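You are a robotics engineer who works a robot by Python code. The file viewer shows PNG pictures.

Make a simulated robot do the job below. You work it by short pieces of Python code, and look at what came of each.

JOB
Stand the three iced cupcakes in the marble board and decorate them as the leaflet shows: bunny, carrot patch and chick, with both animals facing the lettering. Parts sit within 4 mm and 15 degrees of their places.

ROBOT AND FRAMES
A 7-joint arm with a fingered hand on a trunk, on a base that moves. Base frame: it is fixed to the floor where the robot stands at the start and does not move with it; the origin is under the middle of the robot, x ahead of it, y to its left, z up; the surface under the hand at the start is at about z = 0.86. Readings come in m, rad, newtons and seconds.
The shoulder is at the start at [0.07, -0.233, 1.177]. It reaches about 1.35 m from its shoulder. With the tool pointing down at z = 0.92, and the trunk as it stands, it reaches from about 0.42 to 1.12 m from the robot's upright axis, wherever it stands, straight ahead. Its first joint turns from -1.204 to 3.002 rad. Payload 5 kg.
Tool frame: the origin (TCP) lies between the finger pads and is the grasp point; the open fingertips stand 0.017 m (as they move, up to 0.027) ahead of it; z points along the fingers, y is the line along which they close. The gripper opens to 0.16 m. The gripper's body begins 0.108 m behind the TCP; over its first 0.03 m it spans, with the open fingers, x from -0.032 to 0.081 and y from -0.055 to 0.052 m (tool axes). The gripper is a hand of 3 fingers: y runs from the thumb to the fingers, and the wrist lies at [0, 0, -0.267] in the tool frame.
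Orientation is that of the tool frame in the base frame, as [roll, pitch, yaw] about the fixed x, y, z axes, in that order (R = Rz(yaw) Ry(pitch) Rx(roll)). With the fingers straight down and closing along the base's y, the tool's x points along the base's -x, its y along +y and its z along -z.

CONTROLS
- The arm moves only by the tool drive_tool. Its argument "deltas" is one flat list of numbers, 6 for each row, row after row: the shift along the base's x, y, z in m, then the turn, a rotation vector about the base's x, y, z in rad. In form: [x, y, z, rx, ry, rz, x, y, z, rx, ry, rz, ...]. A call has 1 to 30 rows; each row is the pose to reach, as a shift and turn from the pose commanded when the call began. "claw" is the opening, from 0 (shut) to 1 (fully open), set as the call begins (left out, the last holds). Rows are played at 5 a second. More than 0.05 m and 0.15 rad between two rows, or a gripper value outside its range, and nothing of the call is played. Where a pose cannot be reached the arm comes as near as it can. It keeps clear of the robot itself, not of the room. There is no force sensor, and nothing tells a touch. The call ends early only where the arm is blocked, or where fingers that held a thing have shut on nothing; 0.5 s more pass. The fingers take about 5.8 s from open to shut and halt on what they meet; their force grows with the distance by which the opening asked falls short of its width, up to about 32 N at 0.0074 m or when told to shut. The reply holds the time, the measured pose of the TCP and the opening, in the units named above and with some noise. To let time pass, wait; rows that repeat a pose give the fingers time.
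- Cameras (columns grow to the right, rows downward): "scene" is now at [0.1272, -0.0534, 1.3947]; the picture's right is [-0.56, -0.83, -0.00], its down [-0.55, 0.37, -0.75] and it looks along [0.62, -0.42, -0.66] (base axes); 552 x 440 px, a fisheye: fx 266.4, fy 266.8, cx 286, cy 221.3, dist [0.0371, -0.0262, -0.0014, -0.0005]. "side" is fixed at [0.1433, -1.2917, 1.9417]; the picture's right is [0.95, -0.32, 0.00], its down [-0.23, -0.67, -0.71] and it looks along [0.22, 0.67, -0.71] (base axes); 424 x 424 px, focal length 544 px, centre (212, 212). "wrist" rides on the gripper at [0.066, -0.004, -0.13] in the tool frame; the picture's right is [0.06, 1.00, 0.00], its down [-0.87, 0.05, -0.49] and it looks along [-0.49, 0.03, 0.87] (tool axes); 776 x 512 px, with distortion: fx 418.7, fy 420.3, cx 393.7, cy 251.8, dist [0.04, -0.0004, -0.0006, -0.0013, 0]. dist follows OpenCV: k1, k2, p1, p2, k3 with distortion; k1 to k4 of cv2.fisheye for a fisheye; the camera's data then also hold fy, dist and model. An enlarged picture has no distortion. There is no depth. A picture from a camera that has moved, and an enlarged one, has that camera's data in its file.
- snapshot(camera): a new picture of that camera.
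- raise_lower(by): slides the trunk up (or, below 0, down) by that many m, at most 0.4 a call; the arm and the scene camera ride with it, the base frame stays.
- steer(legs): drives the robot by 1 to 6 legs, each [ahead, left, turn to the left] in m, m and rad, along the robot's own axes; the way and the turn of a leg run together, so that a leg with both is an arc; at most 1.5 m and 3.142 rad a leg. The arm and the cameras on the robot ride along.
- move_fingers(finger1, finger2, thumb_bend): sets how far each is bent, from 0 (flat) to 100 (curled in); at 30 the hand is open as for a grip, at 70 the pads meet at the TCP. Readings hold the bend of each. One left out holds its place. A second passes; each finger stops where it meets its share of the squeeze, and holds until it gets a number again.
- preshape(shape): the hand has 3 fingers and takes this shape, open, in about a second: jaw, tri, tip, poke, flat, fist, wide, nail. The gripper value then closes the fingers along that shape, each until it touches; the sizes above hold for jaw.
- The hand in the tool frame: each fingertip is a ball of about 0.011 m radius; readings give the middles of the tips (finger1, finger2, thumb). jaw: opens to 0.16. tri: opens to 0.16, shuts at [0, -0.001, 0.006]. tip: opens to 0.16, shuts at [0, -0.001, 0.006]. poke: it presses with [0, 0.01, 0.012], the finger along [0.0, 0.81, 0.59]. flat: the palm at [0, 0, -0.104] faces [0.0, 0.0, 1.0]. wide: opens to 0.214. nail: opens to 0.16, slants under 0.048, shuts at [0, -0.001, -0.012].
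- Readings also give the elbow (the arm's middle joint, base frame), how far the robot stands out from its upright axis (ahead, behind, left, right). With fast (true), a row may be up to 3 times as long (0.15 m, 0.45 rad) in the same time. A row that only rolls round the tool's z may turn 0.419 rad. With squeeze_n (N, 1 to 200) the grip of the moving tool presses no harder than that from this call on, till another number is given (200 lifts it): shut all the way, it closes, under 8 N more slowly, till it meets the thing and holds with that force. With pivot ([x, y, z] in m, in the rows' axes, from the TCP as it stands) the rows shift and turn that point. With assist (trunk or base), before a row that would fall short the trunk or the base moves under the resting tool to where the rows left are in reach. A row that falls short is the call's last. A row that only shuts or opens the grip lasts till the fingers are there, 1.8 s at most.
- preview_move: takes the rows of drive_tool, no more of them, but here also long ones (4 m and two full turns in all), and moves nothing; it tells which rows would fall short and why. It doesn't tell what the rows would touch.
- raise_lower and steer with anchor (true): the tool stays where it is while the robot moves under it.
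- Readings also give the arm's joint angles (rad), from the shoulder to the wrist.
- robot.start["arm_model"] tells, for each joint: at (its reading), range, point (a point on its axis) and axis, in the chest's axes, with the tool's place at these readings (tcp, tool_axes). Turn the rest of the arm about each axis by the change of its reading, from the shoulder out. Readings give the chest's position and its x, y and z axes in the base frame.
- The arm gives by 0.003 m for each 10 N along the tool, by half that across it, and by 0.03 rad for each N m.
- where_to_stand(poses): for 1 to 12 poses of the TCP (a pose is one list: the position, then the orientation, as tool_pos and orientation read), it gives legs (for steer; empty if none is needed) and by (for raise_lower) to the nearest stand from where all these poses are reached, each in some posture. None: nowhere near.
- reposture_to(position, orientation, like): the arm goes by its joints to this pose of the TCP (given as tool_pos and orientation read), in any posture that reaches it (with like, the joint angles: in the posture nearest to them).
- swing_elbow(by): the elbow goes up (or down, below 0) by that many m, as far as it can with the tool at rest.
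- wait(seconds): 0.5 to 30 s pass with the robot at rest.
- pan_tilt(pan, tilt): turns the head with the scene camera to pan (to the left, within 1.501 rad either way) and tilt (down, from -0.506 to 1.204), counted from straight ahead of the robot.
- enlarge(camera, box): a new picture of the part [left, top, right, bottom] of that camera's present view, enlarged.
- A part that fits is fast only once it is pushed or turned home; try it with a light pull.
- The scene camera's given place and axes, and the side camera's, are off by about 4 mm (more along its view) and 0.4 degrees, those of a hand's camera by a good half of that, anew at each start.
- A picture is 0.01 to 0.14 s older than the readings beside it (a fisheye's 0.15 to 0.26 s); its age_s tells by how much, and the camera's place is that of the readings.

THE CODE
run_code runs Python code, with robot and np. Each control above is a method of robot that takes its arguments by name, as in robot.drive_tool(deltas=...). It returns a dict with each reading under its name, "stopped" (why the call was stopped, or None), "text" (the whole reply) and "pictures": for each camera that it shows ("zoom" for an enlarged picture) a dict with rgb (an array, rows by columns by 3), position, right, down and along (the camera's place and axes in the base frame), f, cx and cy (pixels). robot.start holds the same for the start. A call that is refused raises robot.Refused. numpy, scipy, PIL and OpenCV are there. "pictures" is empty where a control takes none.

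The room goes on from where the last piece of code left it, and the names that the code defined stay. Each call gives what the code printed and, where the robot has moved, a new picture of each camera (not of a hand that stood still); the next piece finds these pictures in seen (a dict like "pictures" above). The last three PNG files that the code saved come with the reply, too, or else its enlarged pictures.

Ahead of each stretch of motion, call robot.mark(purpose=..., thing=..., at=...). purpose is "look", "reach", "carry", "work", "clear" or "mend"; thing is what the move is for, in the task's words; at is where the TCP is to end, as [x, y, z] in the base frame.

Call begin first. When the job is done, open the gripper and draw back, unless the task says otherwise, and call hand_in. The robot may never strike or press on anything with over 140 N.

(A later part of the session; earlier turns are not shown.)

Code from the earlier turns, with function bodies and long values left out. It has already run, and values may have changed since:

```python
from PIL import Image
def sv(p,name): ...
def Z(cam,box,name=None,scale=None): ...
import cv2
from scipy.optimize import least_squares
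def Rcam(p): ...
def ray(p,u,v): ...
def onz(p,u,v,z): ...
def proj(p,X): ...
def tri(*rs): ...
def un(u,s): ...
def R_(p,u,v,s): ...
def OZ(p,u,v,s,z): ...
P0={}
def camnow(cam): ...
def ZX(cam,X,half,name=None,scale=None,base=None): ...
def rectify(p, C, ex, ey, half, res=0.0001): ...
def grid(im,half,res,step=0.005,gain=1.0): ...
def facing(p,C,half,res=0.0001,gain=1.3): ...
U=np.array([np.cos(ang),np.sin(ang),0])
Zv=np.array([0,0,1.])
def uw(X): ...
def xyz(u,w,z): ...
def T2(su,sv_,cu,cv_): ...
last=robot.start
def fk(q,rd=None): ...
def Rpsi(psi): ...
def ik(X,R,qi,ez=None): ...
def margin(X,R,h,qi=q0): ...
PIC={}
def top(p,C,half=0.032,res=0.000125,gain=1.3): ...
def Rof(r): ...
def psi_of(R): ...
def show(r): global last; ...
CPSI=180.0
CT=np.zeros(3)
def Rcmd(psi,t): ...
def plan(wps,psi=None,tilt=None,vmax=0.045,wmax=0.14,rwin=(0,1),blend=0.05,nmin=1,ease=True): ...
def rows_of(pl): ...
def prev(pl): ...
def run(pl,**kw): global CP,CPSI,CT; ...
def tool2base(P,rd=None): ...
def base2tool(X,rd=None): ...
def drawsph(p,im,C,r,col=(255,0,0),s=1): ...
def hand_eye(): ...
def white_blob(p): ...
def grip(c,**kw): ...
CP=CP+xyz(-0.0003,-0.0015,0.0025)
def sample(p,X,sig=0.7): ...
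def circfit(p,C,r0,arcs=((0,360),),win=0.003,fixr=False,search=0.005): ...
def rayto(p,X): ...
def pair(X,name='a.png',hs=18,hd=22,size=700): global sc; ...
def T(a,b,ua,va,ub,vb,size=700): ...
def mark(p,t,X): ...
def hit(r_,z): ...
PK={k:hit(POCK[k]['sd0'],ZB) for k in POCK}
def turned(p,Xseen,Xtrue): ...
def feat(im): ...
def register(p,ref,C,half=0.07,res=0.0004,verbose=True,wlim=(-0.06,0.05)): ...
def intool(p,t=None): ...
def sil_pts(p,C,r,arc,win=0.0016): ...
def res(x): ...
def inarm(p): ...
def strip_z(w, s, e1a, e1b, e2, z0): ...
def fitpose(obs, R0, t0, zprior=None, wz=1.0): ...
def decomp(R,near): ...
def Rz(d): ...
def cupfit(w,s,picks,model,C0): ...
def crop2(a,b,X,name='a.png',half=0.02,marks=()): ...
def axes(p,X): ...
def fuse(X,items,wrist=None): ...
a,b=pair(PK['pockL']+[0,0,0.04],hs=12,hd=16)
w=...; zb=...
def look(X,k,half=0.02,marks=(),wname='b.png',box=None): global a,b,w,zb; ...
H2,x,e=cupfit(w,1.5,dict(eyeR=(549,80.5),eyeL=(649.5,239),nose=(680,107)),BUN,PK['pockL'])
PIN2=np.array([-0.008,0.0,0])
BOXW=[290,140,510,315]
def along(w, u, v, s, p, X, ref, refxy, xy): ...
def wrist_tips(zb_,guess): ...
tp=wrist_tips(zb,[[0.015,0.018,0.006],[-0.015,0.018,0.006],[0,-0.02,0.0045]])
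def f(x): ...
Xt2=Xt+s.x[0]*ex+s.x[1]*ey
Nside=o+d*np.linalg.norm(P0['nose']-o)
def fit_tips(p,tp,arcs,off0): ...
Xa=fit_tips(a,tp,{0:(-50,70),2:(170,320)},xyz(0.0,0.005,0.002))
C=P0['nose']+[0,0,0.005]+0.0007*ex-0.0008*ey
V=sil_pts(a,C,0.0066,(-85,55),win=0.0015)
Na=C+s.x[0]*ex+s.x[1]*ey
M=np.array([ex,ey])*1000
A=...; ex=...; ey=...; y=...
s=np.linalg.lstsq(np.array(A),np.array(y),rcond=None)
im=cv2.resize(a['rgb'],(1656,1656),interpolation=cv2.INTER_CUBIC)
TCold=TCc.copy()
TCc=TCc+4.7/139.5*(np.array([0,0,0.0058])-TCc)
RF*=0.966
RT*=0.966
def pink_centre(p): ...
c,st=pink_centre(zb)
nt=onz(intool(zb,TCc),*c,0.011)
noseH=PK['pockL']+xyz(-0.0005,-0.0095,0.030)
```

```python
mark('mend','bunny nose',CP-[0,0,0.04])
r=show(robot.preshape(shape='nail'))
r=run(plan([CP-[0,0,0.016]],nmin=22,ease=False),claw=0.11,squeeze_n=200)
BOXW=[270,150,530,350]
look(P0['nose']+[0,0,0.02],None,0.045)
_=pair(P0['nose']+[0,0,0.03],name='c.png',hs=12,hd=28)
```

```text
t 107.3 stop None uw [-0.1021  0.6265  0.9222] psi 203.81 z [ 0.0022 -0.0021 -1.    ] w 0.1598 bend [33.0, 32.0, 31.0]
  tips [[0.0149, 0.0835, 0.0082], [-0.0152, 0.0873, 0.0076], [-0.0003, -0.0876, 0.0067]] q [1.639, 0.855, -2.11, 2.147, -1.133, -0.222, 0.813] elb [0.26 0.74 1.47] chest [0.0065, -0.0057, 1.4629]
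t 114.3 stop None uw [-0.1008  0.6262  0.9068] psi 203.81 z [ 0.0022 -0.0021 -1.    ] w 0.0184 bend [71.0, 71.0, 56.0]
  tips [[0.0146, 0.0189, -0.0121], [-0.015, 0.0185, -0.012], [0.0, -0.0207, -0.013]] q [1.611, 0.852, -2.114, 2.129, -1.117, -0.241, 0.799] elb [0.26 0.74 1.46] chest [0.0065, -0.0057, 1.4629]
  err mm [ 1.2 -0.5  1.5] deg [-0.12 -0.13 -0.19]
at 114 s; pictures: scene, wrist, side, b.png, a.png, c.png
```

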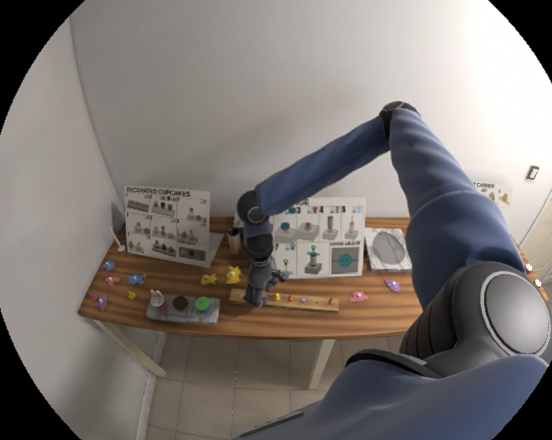

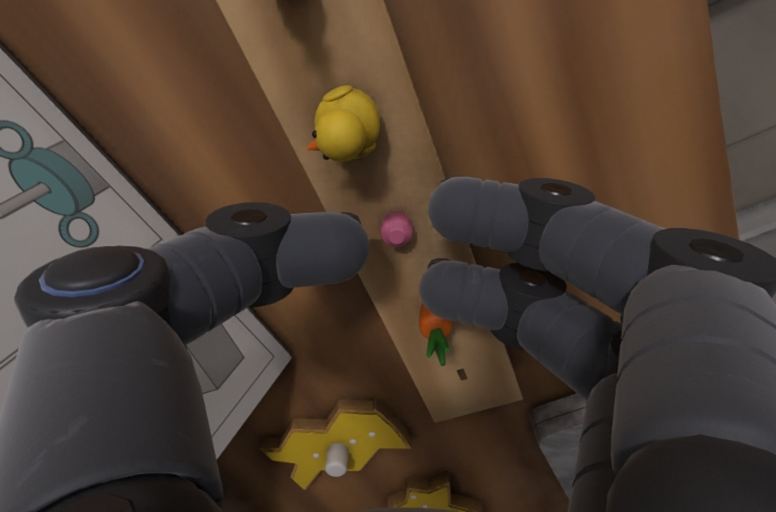

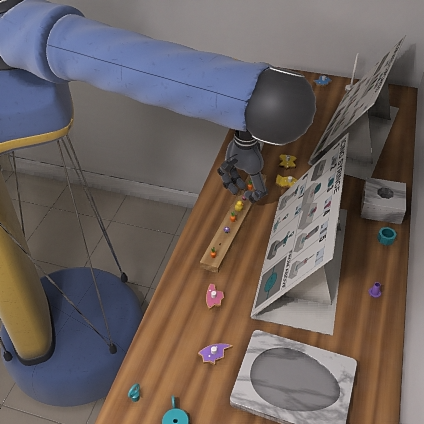

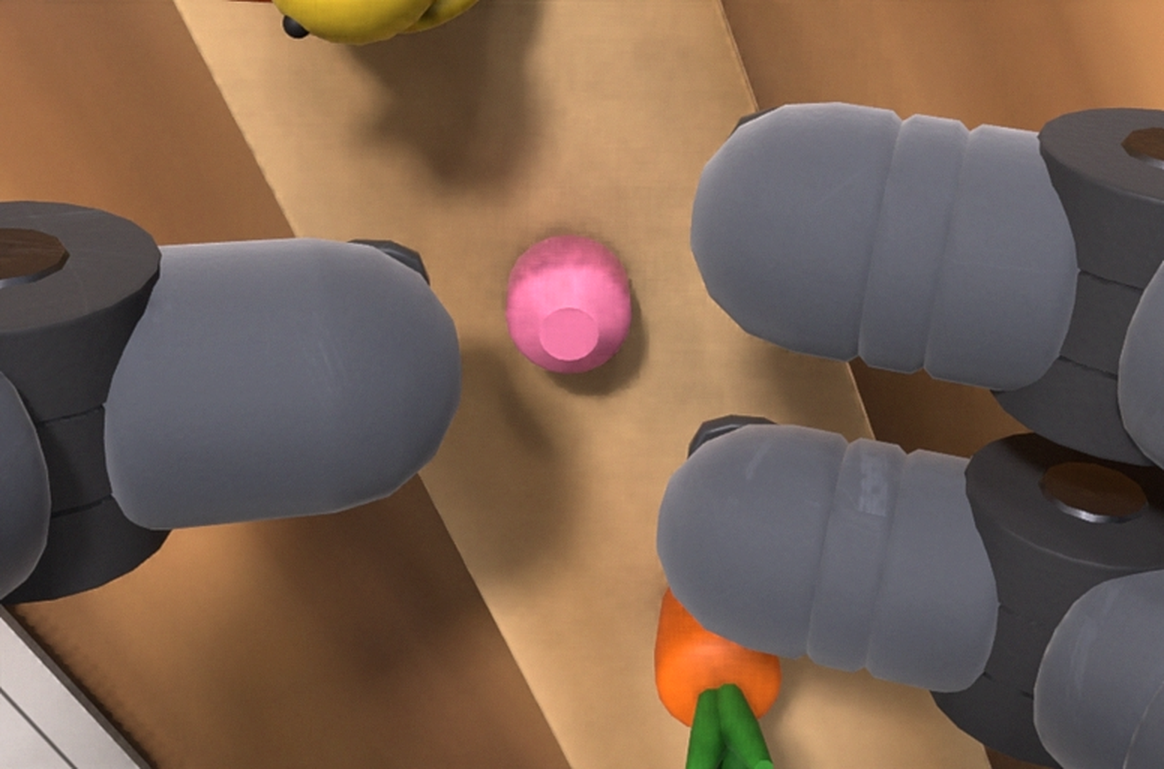

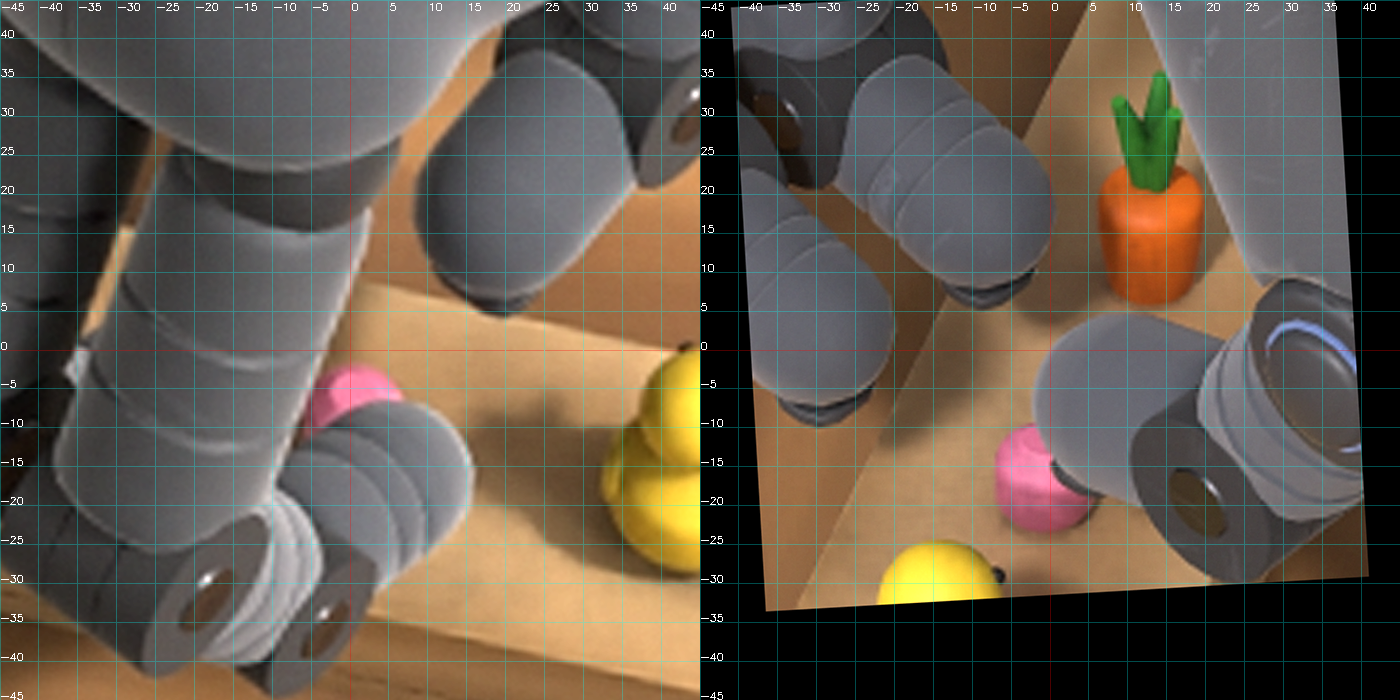

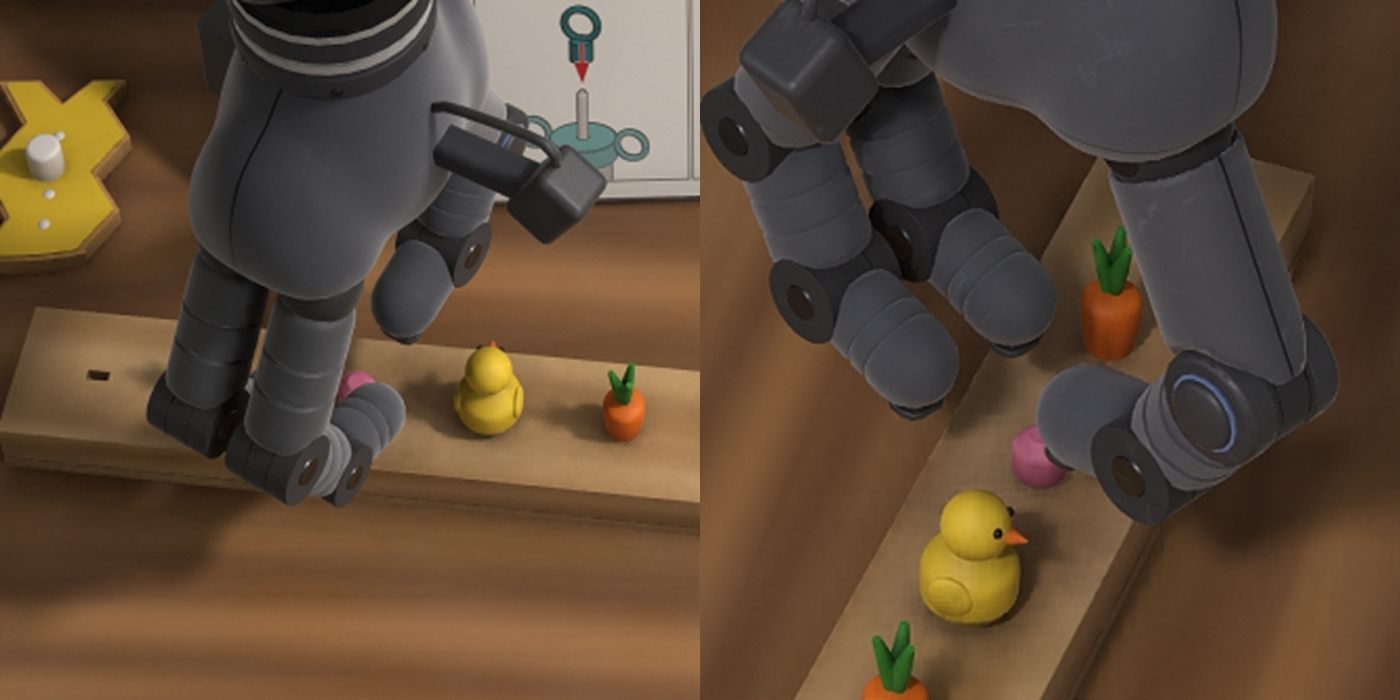

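```python
wt=intool(zb,TCc)
zt=strip_z(wt,1.5,(174,0),(572,768),(759,112),0.025);zt2=strip_z(wt,1.5,(174,0),(572,768),(875,440),0.025);print(zt,zt2)
zt=(zt+zt2)/2
nt=OZ(wt,569,304,1.5,zt-0.0065);print(nt)
d=Rpsi(204)@np.array([nt[0]+0.0080,nt[1]+0.0002,zt-0.0000]);print(uw(d))
r=run(plan([CP+np.r_[d[:2],-0.006],CP+d],vmax=0.007,blend=0.003))
look(P0['nose']+[0,0,0.005],None,0.035)
```

```text
0.025626189858350884 0.02536991054606061
[-0.0077  0.0003  0.019 ]
[-0.     -0.0006 -0.0255]
t 116.0 stop None uw [-0.1012  0.6258  0.88  ] psi 203.81 z [ 0.0022 -0.0021 -1.    ] w 0.0184 bend [71.0, 71.0, 56.0]
  tips [[0.0146, 0.0189, -0.0121], [-0.015, 0.0185, -0.012], [0.0, -0.0207, -0.013]] q [1.569, 0.843, -2.117, 2.101, -1.091, -0.269, 0.777] elb [0.26 0.74 1.44] chest [0.0065, -0.0056, 1.4629]
  err mm [ 0.7 -0.3  0.2] deg [-0.12 -0.13 -0.19]
at 116 s; pictures: scene, wrist, side, b.png, a.png
```

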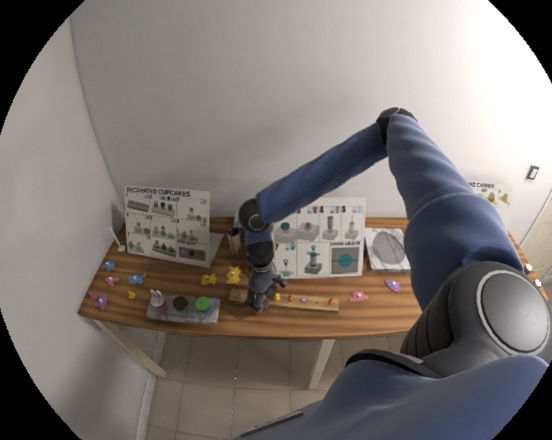

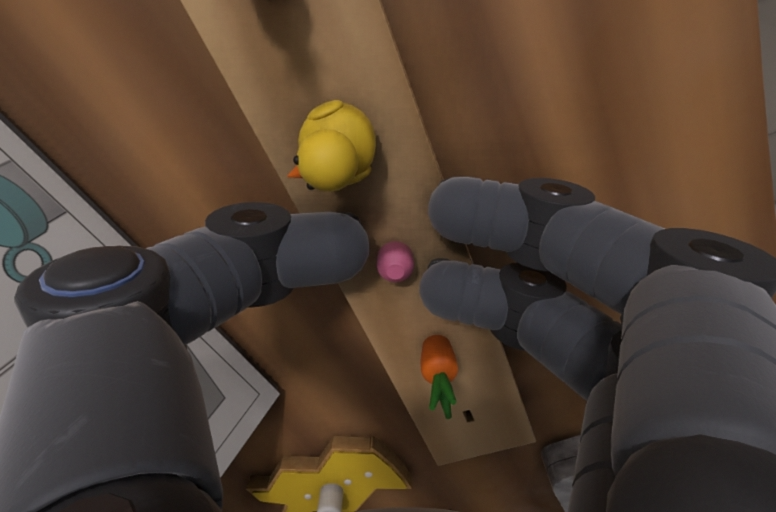

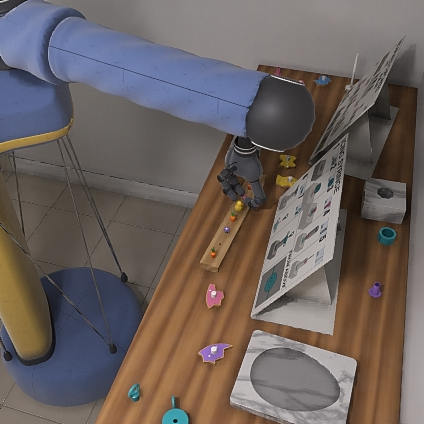

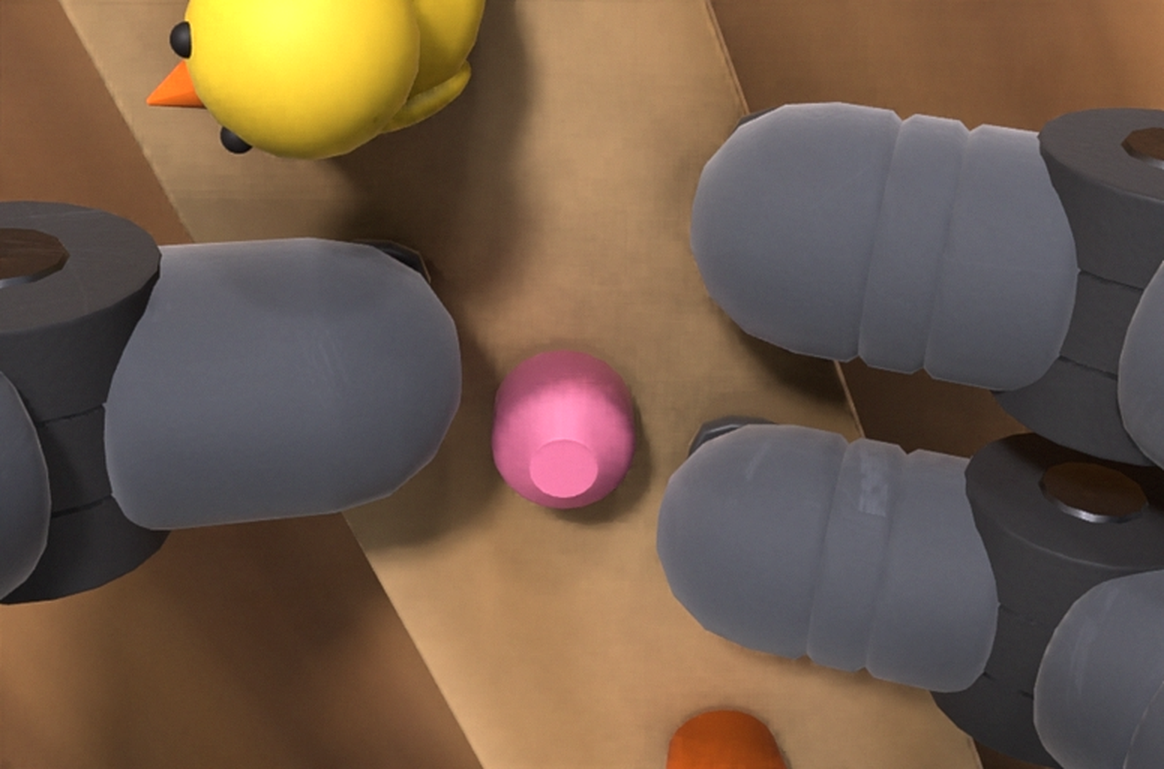

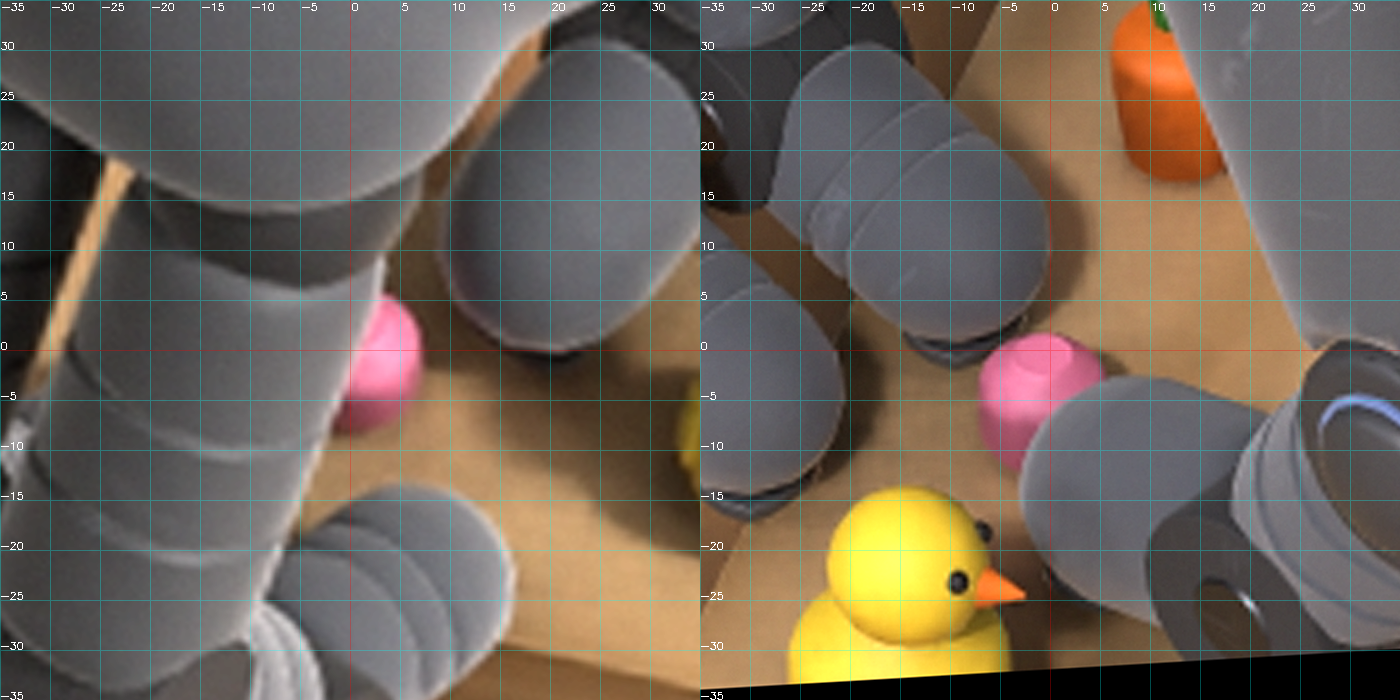

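```python
wt=intool(zb,TCc)
zt=strip_z(wt,1.5,(59,0),(484,768),(750,112),0.0);zt2=strip_z(wt,1.5,(59,0),(484,768),(864,436),0.0);print(zt,zt2)
zt=(zt+zt2)/2
nt=OZ(wt,563.5,429,1.5,zt-0.0065);print(nt)
d=Rpsi(204)@np.array([np.clip(nt[0]+0.008,-0.001,0.001),0,0.0012])
r=run([(CP+d,CPSI,CT)]*2)
z_pre=Z('wrist',BOXW,'c.png',1.5)
r=grip(0,squeeze_n=4)
look(P0['nose']+[0,0,0.005],None,0.035)
```

```text
0.0005262683157827297 0.0006926892019759046
[-0.0077 -0.0003 -0.0059]
t 116.6 stop None uw [-0.1019  0.6262  0.8793] psi 203.81 z [ 0.0017  0.0008 -1.    ] w 0.0185 bend [71.0, 71.0, 56.0]
  tips [[0.0146, 0.0189, -0.0121], [-0.015, 0.0185, -0.012], [-0.0004, -0.0214, -0.014]] q [1.567, 0.843, -2.117, 2.101, -1.091, -0.272, 0.777] elb [0.25 0.74 1.44] chest [0.0064, -0.0056, 1.463]
  err mm [-0.2  0.3  0.7] deg [ 0.05 -0.1  -0.19]
t 117.8 stop None uw [-0.1019  0.6262  0.8794] psi 203.81 z [ 0.0005 -0.001  -1.    ] w 0.0054 bend [75.0, 73.0, 60.0]
  tips [[0.0151, 0.0102, -0.0115], [-0.0154, 0.015, -0.0122], [-0.0004, -0.0151, -0.0145]] q [1.567, 0.843, -2.117, 2.101, -1.091, -0.272, 0.777] elb [0.25 0.74 1.44] chest [0.0063, -0.0055, 1.4629]
  err mm [-0.1  0.2  0.8] deg [-0.06 -0.03 -0.19]
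at 118 s; pictures: scene, wrist, side, c.png, b.png, a.png
```

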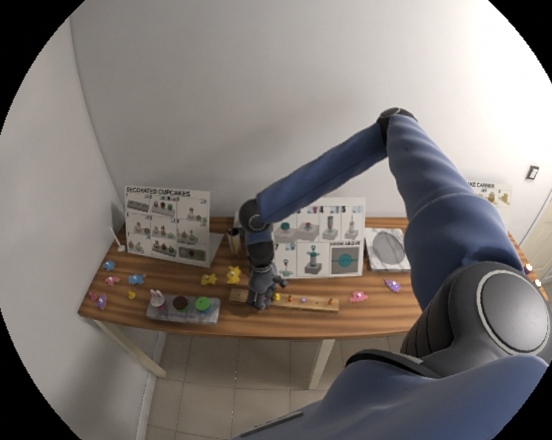

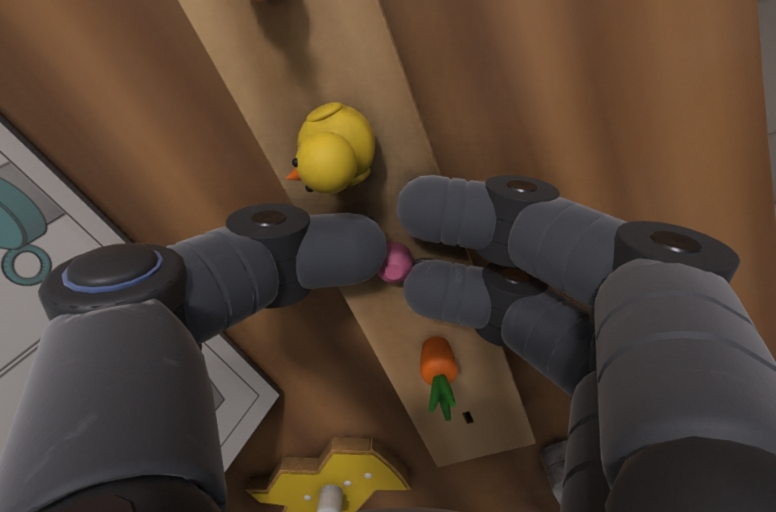

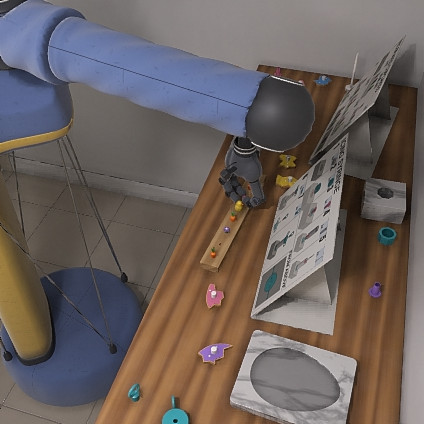

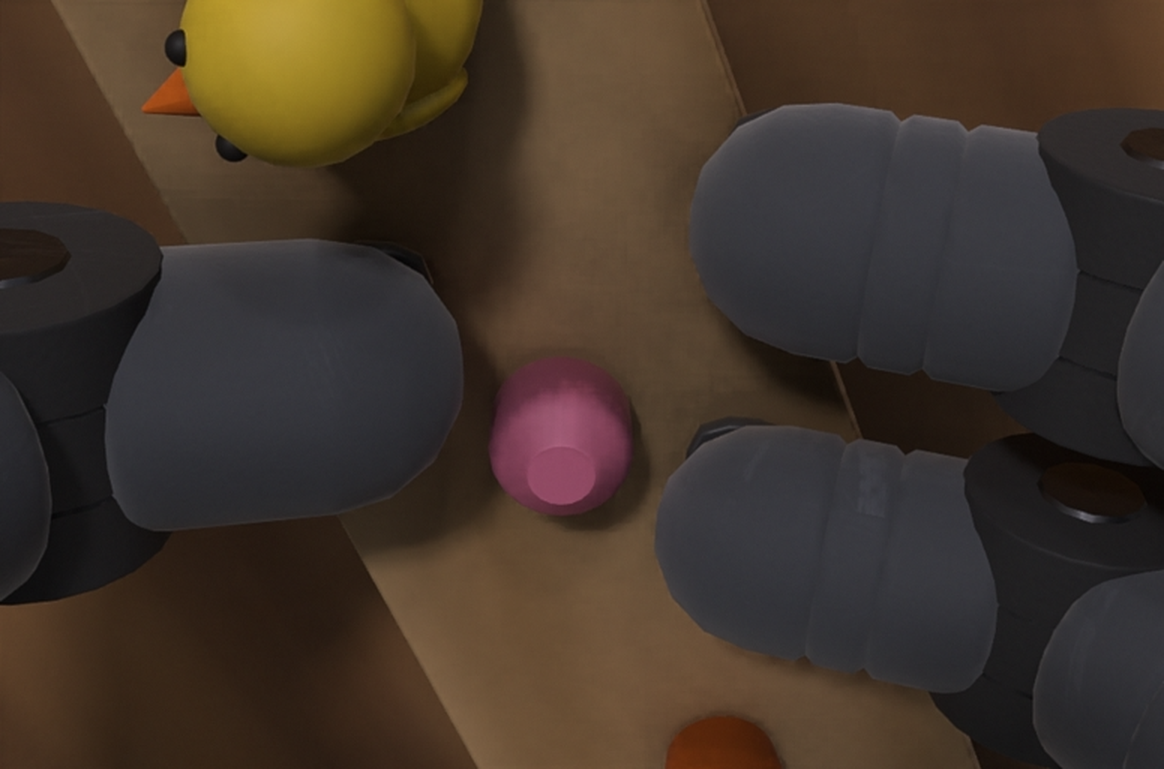

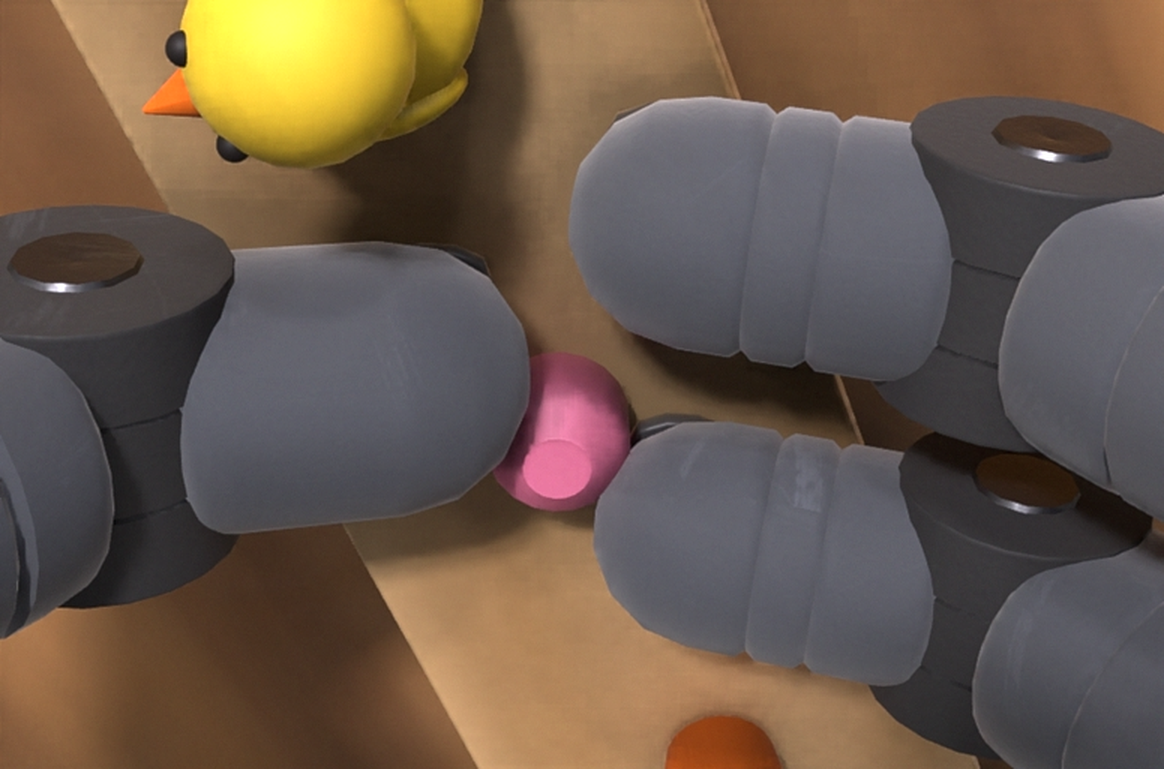

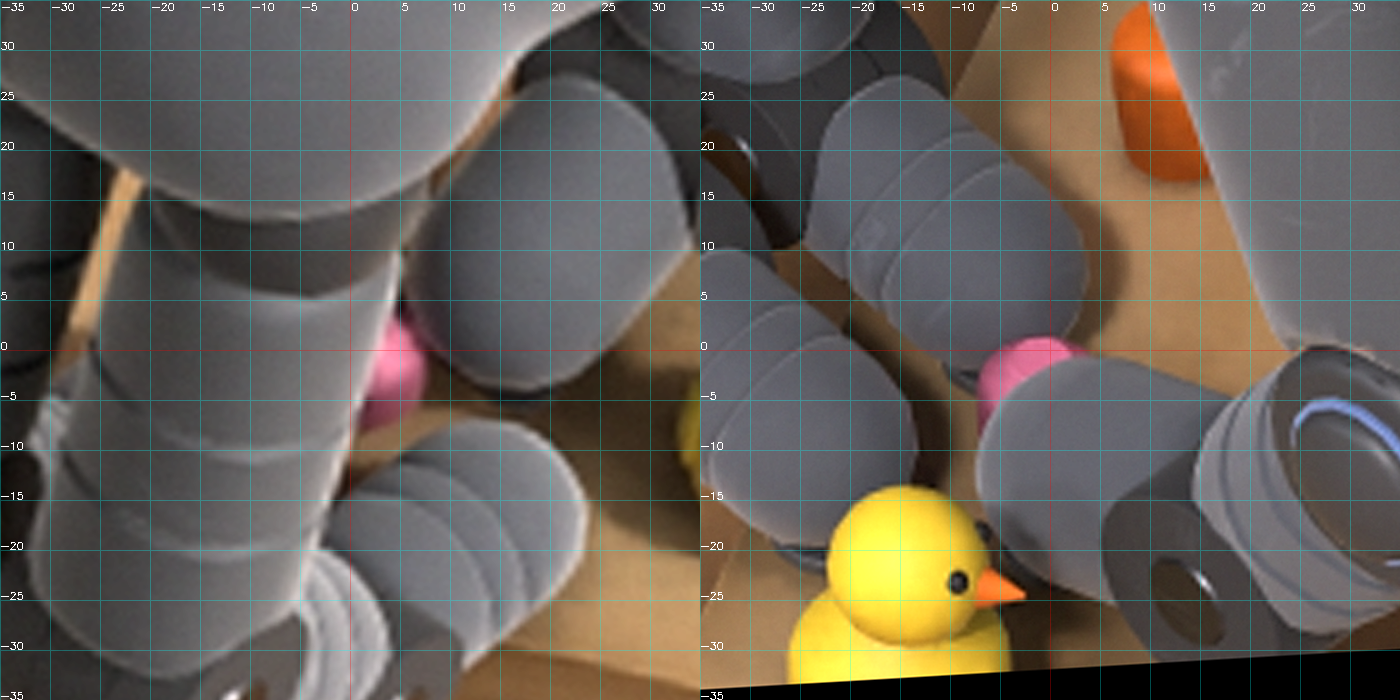

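```python
PIC['w30','nose']=w
mark('carry','bunny nose',noseH-xyz(0.002,0.004,0.004)+[0,0,0.001]-Rpsi(162)@PIN2)
r=run([(CP+[0,0,h],CPSI,CT) for h in (0.004,0.011,0.019,0.024)])
look(P0['nose']+[0,0,0.015],None,0.035)
```

```text
t 119.2 stop None uw [-0.1035  0.6252  0.903 ] psi 203.81 z [ 0.0022 -0.0021 -1.    ] w 0.0032 bend [75.0, 73.0, 60.0]
  tips [[0.0146, 0.0096, -0.0132], [-0.0152, 0.0128, -0.012], [-0.0003, -0.0142, -0.0128]] q [1.611, 0.848, -2.119, 2.128, -1.11, -0.244, 0.799] elb [0.25 0.74 1.46] chest [0.0066, -0.0056, 1.4625]
  err mm [-1.8 -0.8  0.4] deg [-0.12 -0.13 -0.19]
at 119 s; pictures: scene, wrist, side, b.png, a.png
```

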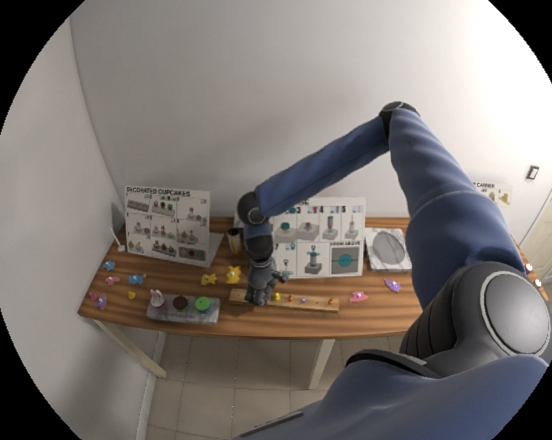

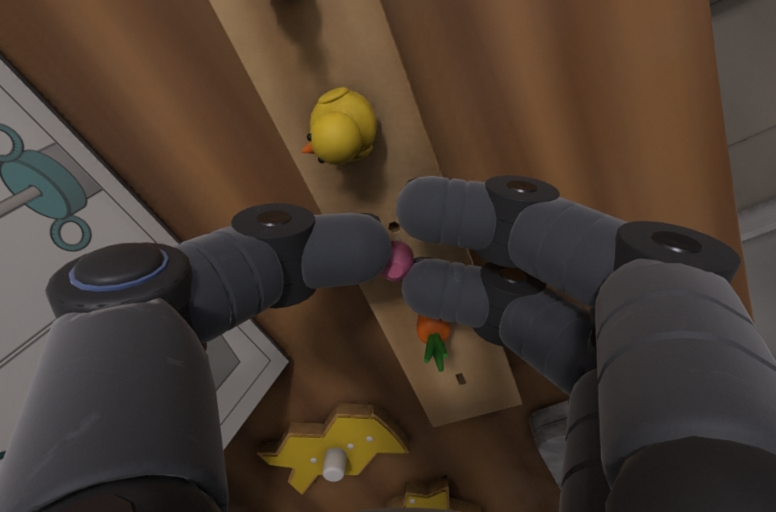

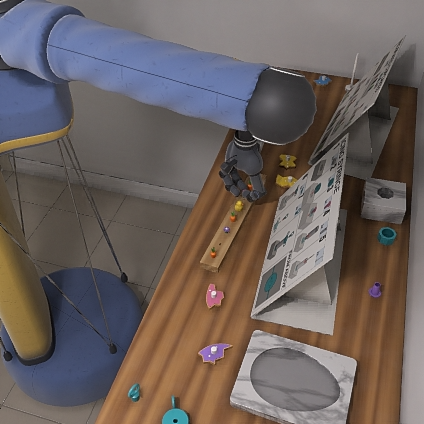

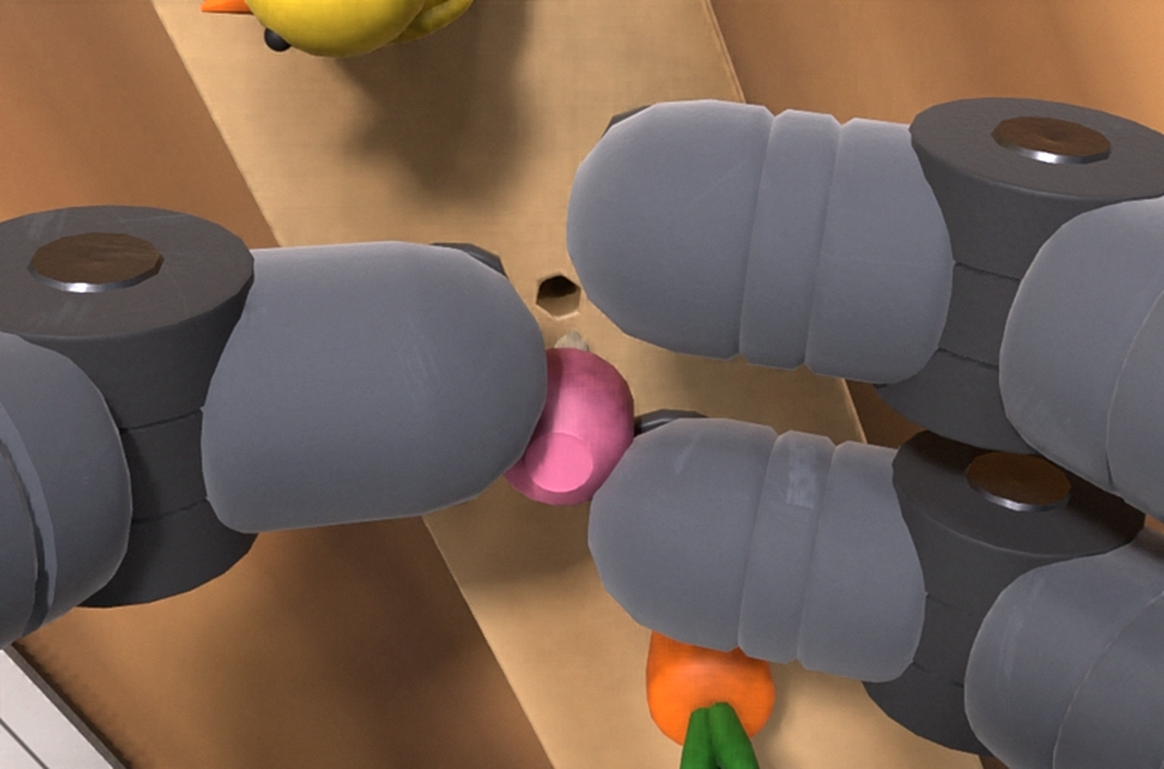

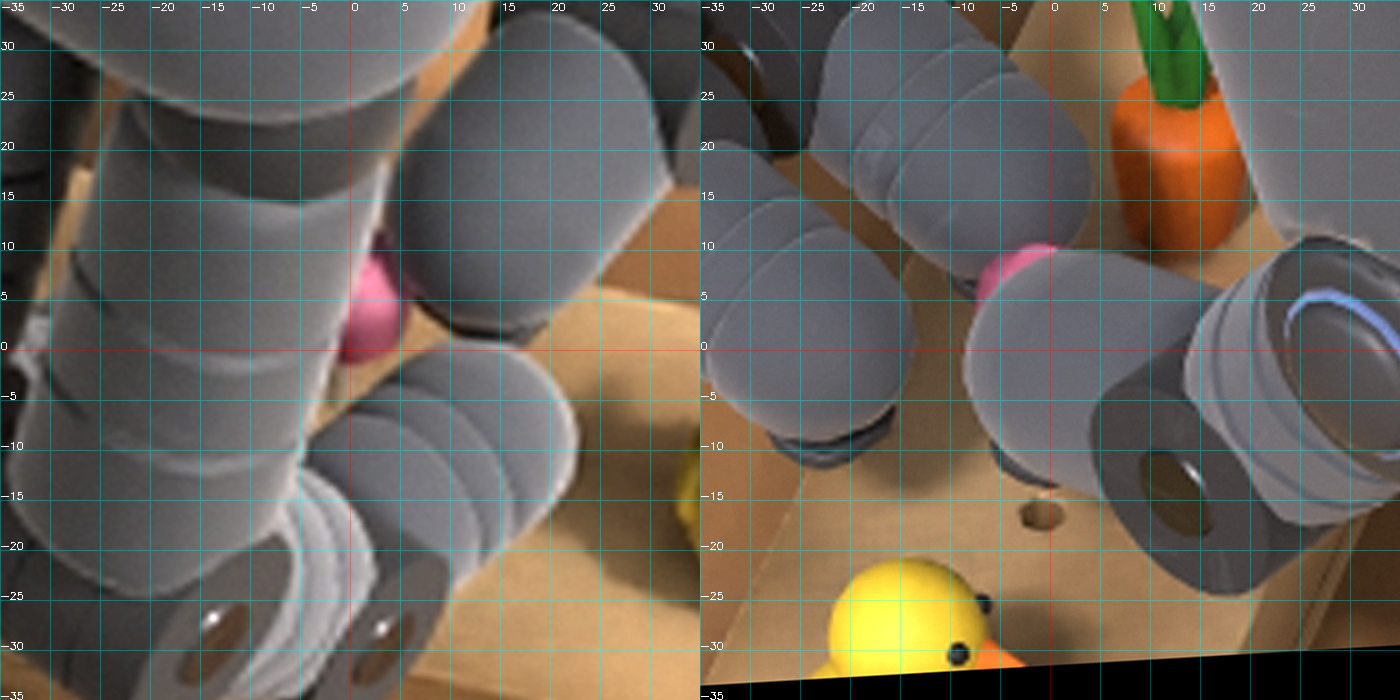

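```python
NB=[360,215,440,295]
n1=Z('wrist',NB)
r=show(robot.wait(seconds=1.0))
n2=Z('wrist',NB)
print(pink_centre(n1),pink_centre(n2),n1['f'])
Image.fromarray(np.clip(np.hstack([n1['rgb'],n2['rgb']])*1.8,0,255).astype(np.uint8)).save('a.png')
```

```text
t 120.2 stop None uw [-0.1034  0.6252  0.903 ] psi 203.81 z [ 0.0022 -0.0021 -1.    ] w 0.0032 bend [75.0, 73.0, 60.0]
  tips [[0.0146, 0.0096, -0.0132], [-0.0152, 0.0128, -0.012], [-0.0003, -0.0142, -0.0128]] q [1.611, 0.848, -2.119, 2.128, -1.11, -0.244, 0.799] elb [0.25 0.74 1.46] chest [0.0065, -0.0057, 1.4625]
(array([378.4273, 313.1922]), array([  259,   166,   211,   258, 29661], dtype=int32)) (array([378.0749, 313.6795]), array([  259,   166,   211,   258, 29384], dtype=int32)) 2697.1
at 120 s; pictures: scene, wrist, side, a.png
```

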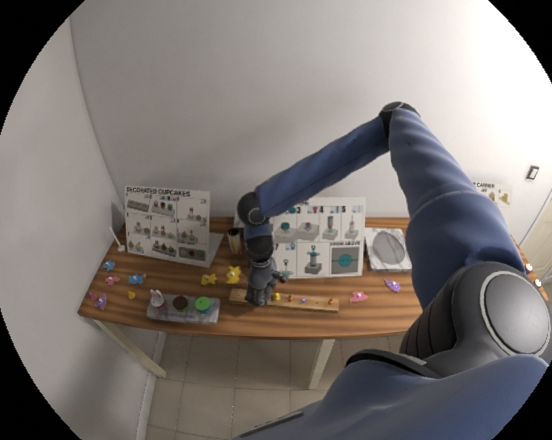

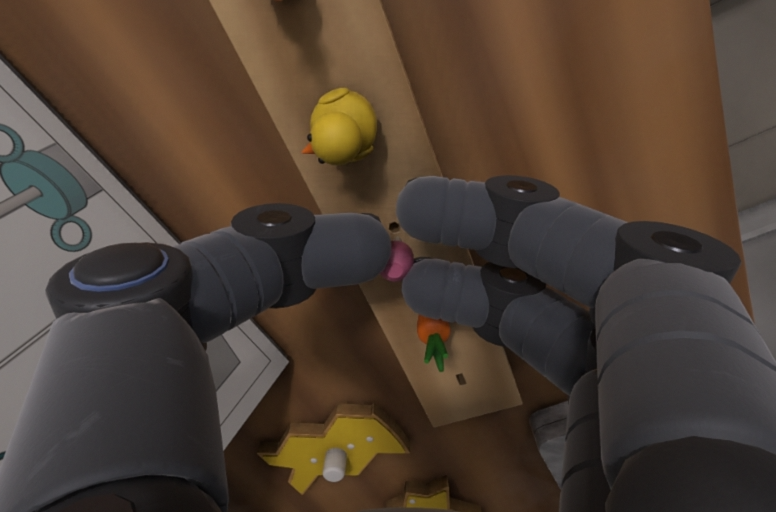

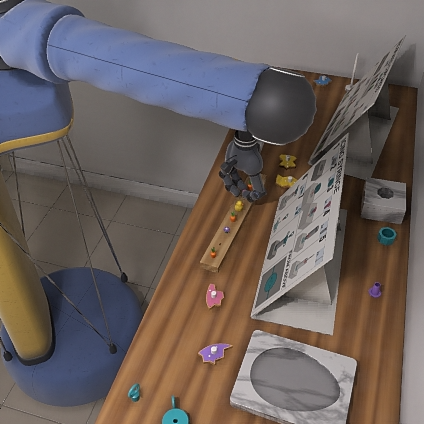

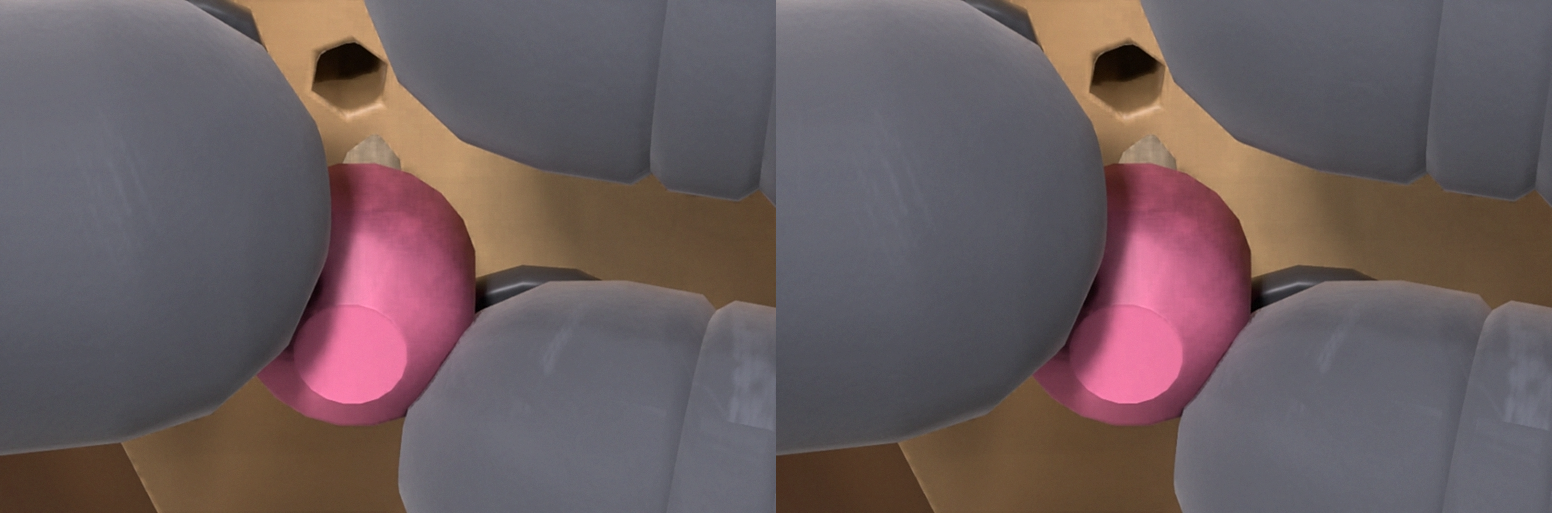

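```python
wt=intool(n2,TCc)
Ntop=onz(wt,350,354,-0.0127);Ntip=onz(wt,376,143,0.0128);ax=Ntop-Ntip;ax/=np.linalg.norm(ax);print(Ntop,Ntip,np.degrees(ax[:2]))
def upright(psi,ax):
    # tool pose near yaw psi in which the tool-frame axis ax points straight up
    v=Rpsi(psi)@ax;c=np.cross(v,Zv);return c/np.linalg.norm(c)*np.arcsin(np.linalg.norm(c))
tl=upright(167,ax);Rt=Rcmd(167,tl)
noseA=H2['nose']+Rcmd(200,-0.119*U)@(TCc-TCold);print(uw(noseA),uw(noseH-noseA),np.degrees(uw(tl)))
hov=noseA+xyz(0,-0.001,0.007)-Rt@Ntip
pl=plan([CP+[0,0,0.075],hov+xyz(0,-0.004,0.055),hov],psi=167,tilt=tl,rwin=(0.12,0.8),vmax=0.04,blend=0.025);prev(pl)
r=run(pl)
look(noseH,'pockL',0.035)
```

```text
[-0.007  -0.0007 -0.0127] [-0.0081  0.0009  0.0128] [ 2.4211 -3.627 ]
[-0.4847  0.5718  0.9089] [0.0043 0.0043 0.0041] [-0.9093 -4.2693  0.    ]
16 rows; every row is in reach
fingertips at the last pose, as now bent (base frame): [[0.726, 0.088, 0.943], [0.756, 0.085, 0.94], [0.736, 0.062, 0.943]]
t 124.0 stop None uw [-0.4832  0.5644  0.9293] psi 166.73 z [ 0.075  -0.0145 -0.9971] w 0.0032 bend [75.0, 73.0, 60.0]
  tips [[0.0146, 0.0096, -0.0132], [-0.0152, 0.0128, -0.012], [-0.0003, -0.0142, -0.0128]] q [1.635, 0.122, -2.046, 1.539, -1.166, 0.119, 1.644] elb [-0.14  0.67  1.48] chest [0.0084, -0.0026, 1.4613]
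  err mm [-1.3  0.6  0.3] deg [ 0.09 -0.04 -0.19]
  reg n 50 shift [-1.99  1.2 ] mad [0.04 0.04]
at 124 s; pictures: scene, wrist, side, b.png, a.png
```

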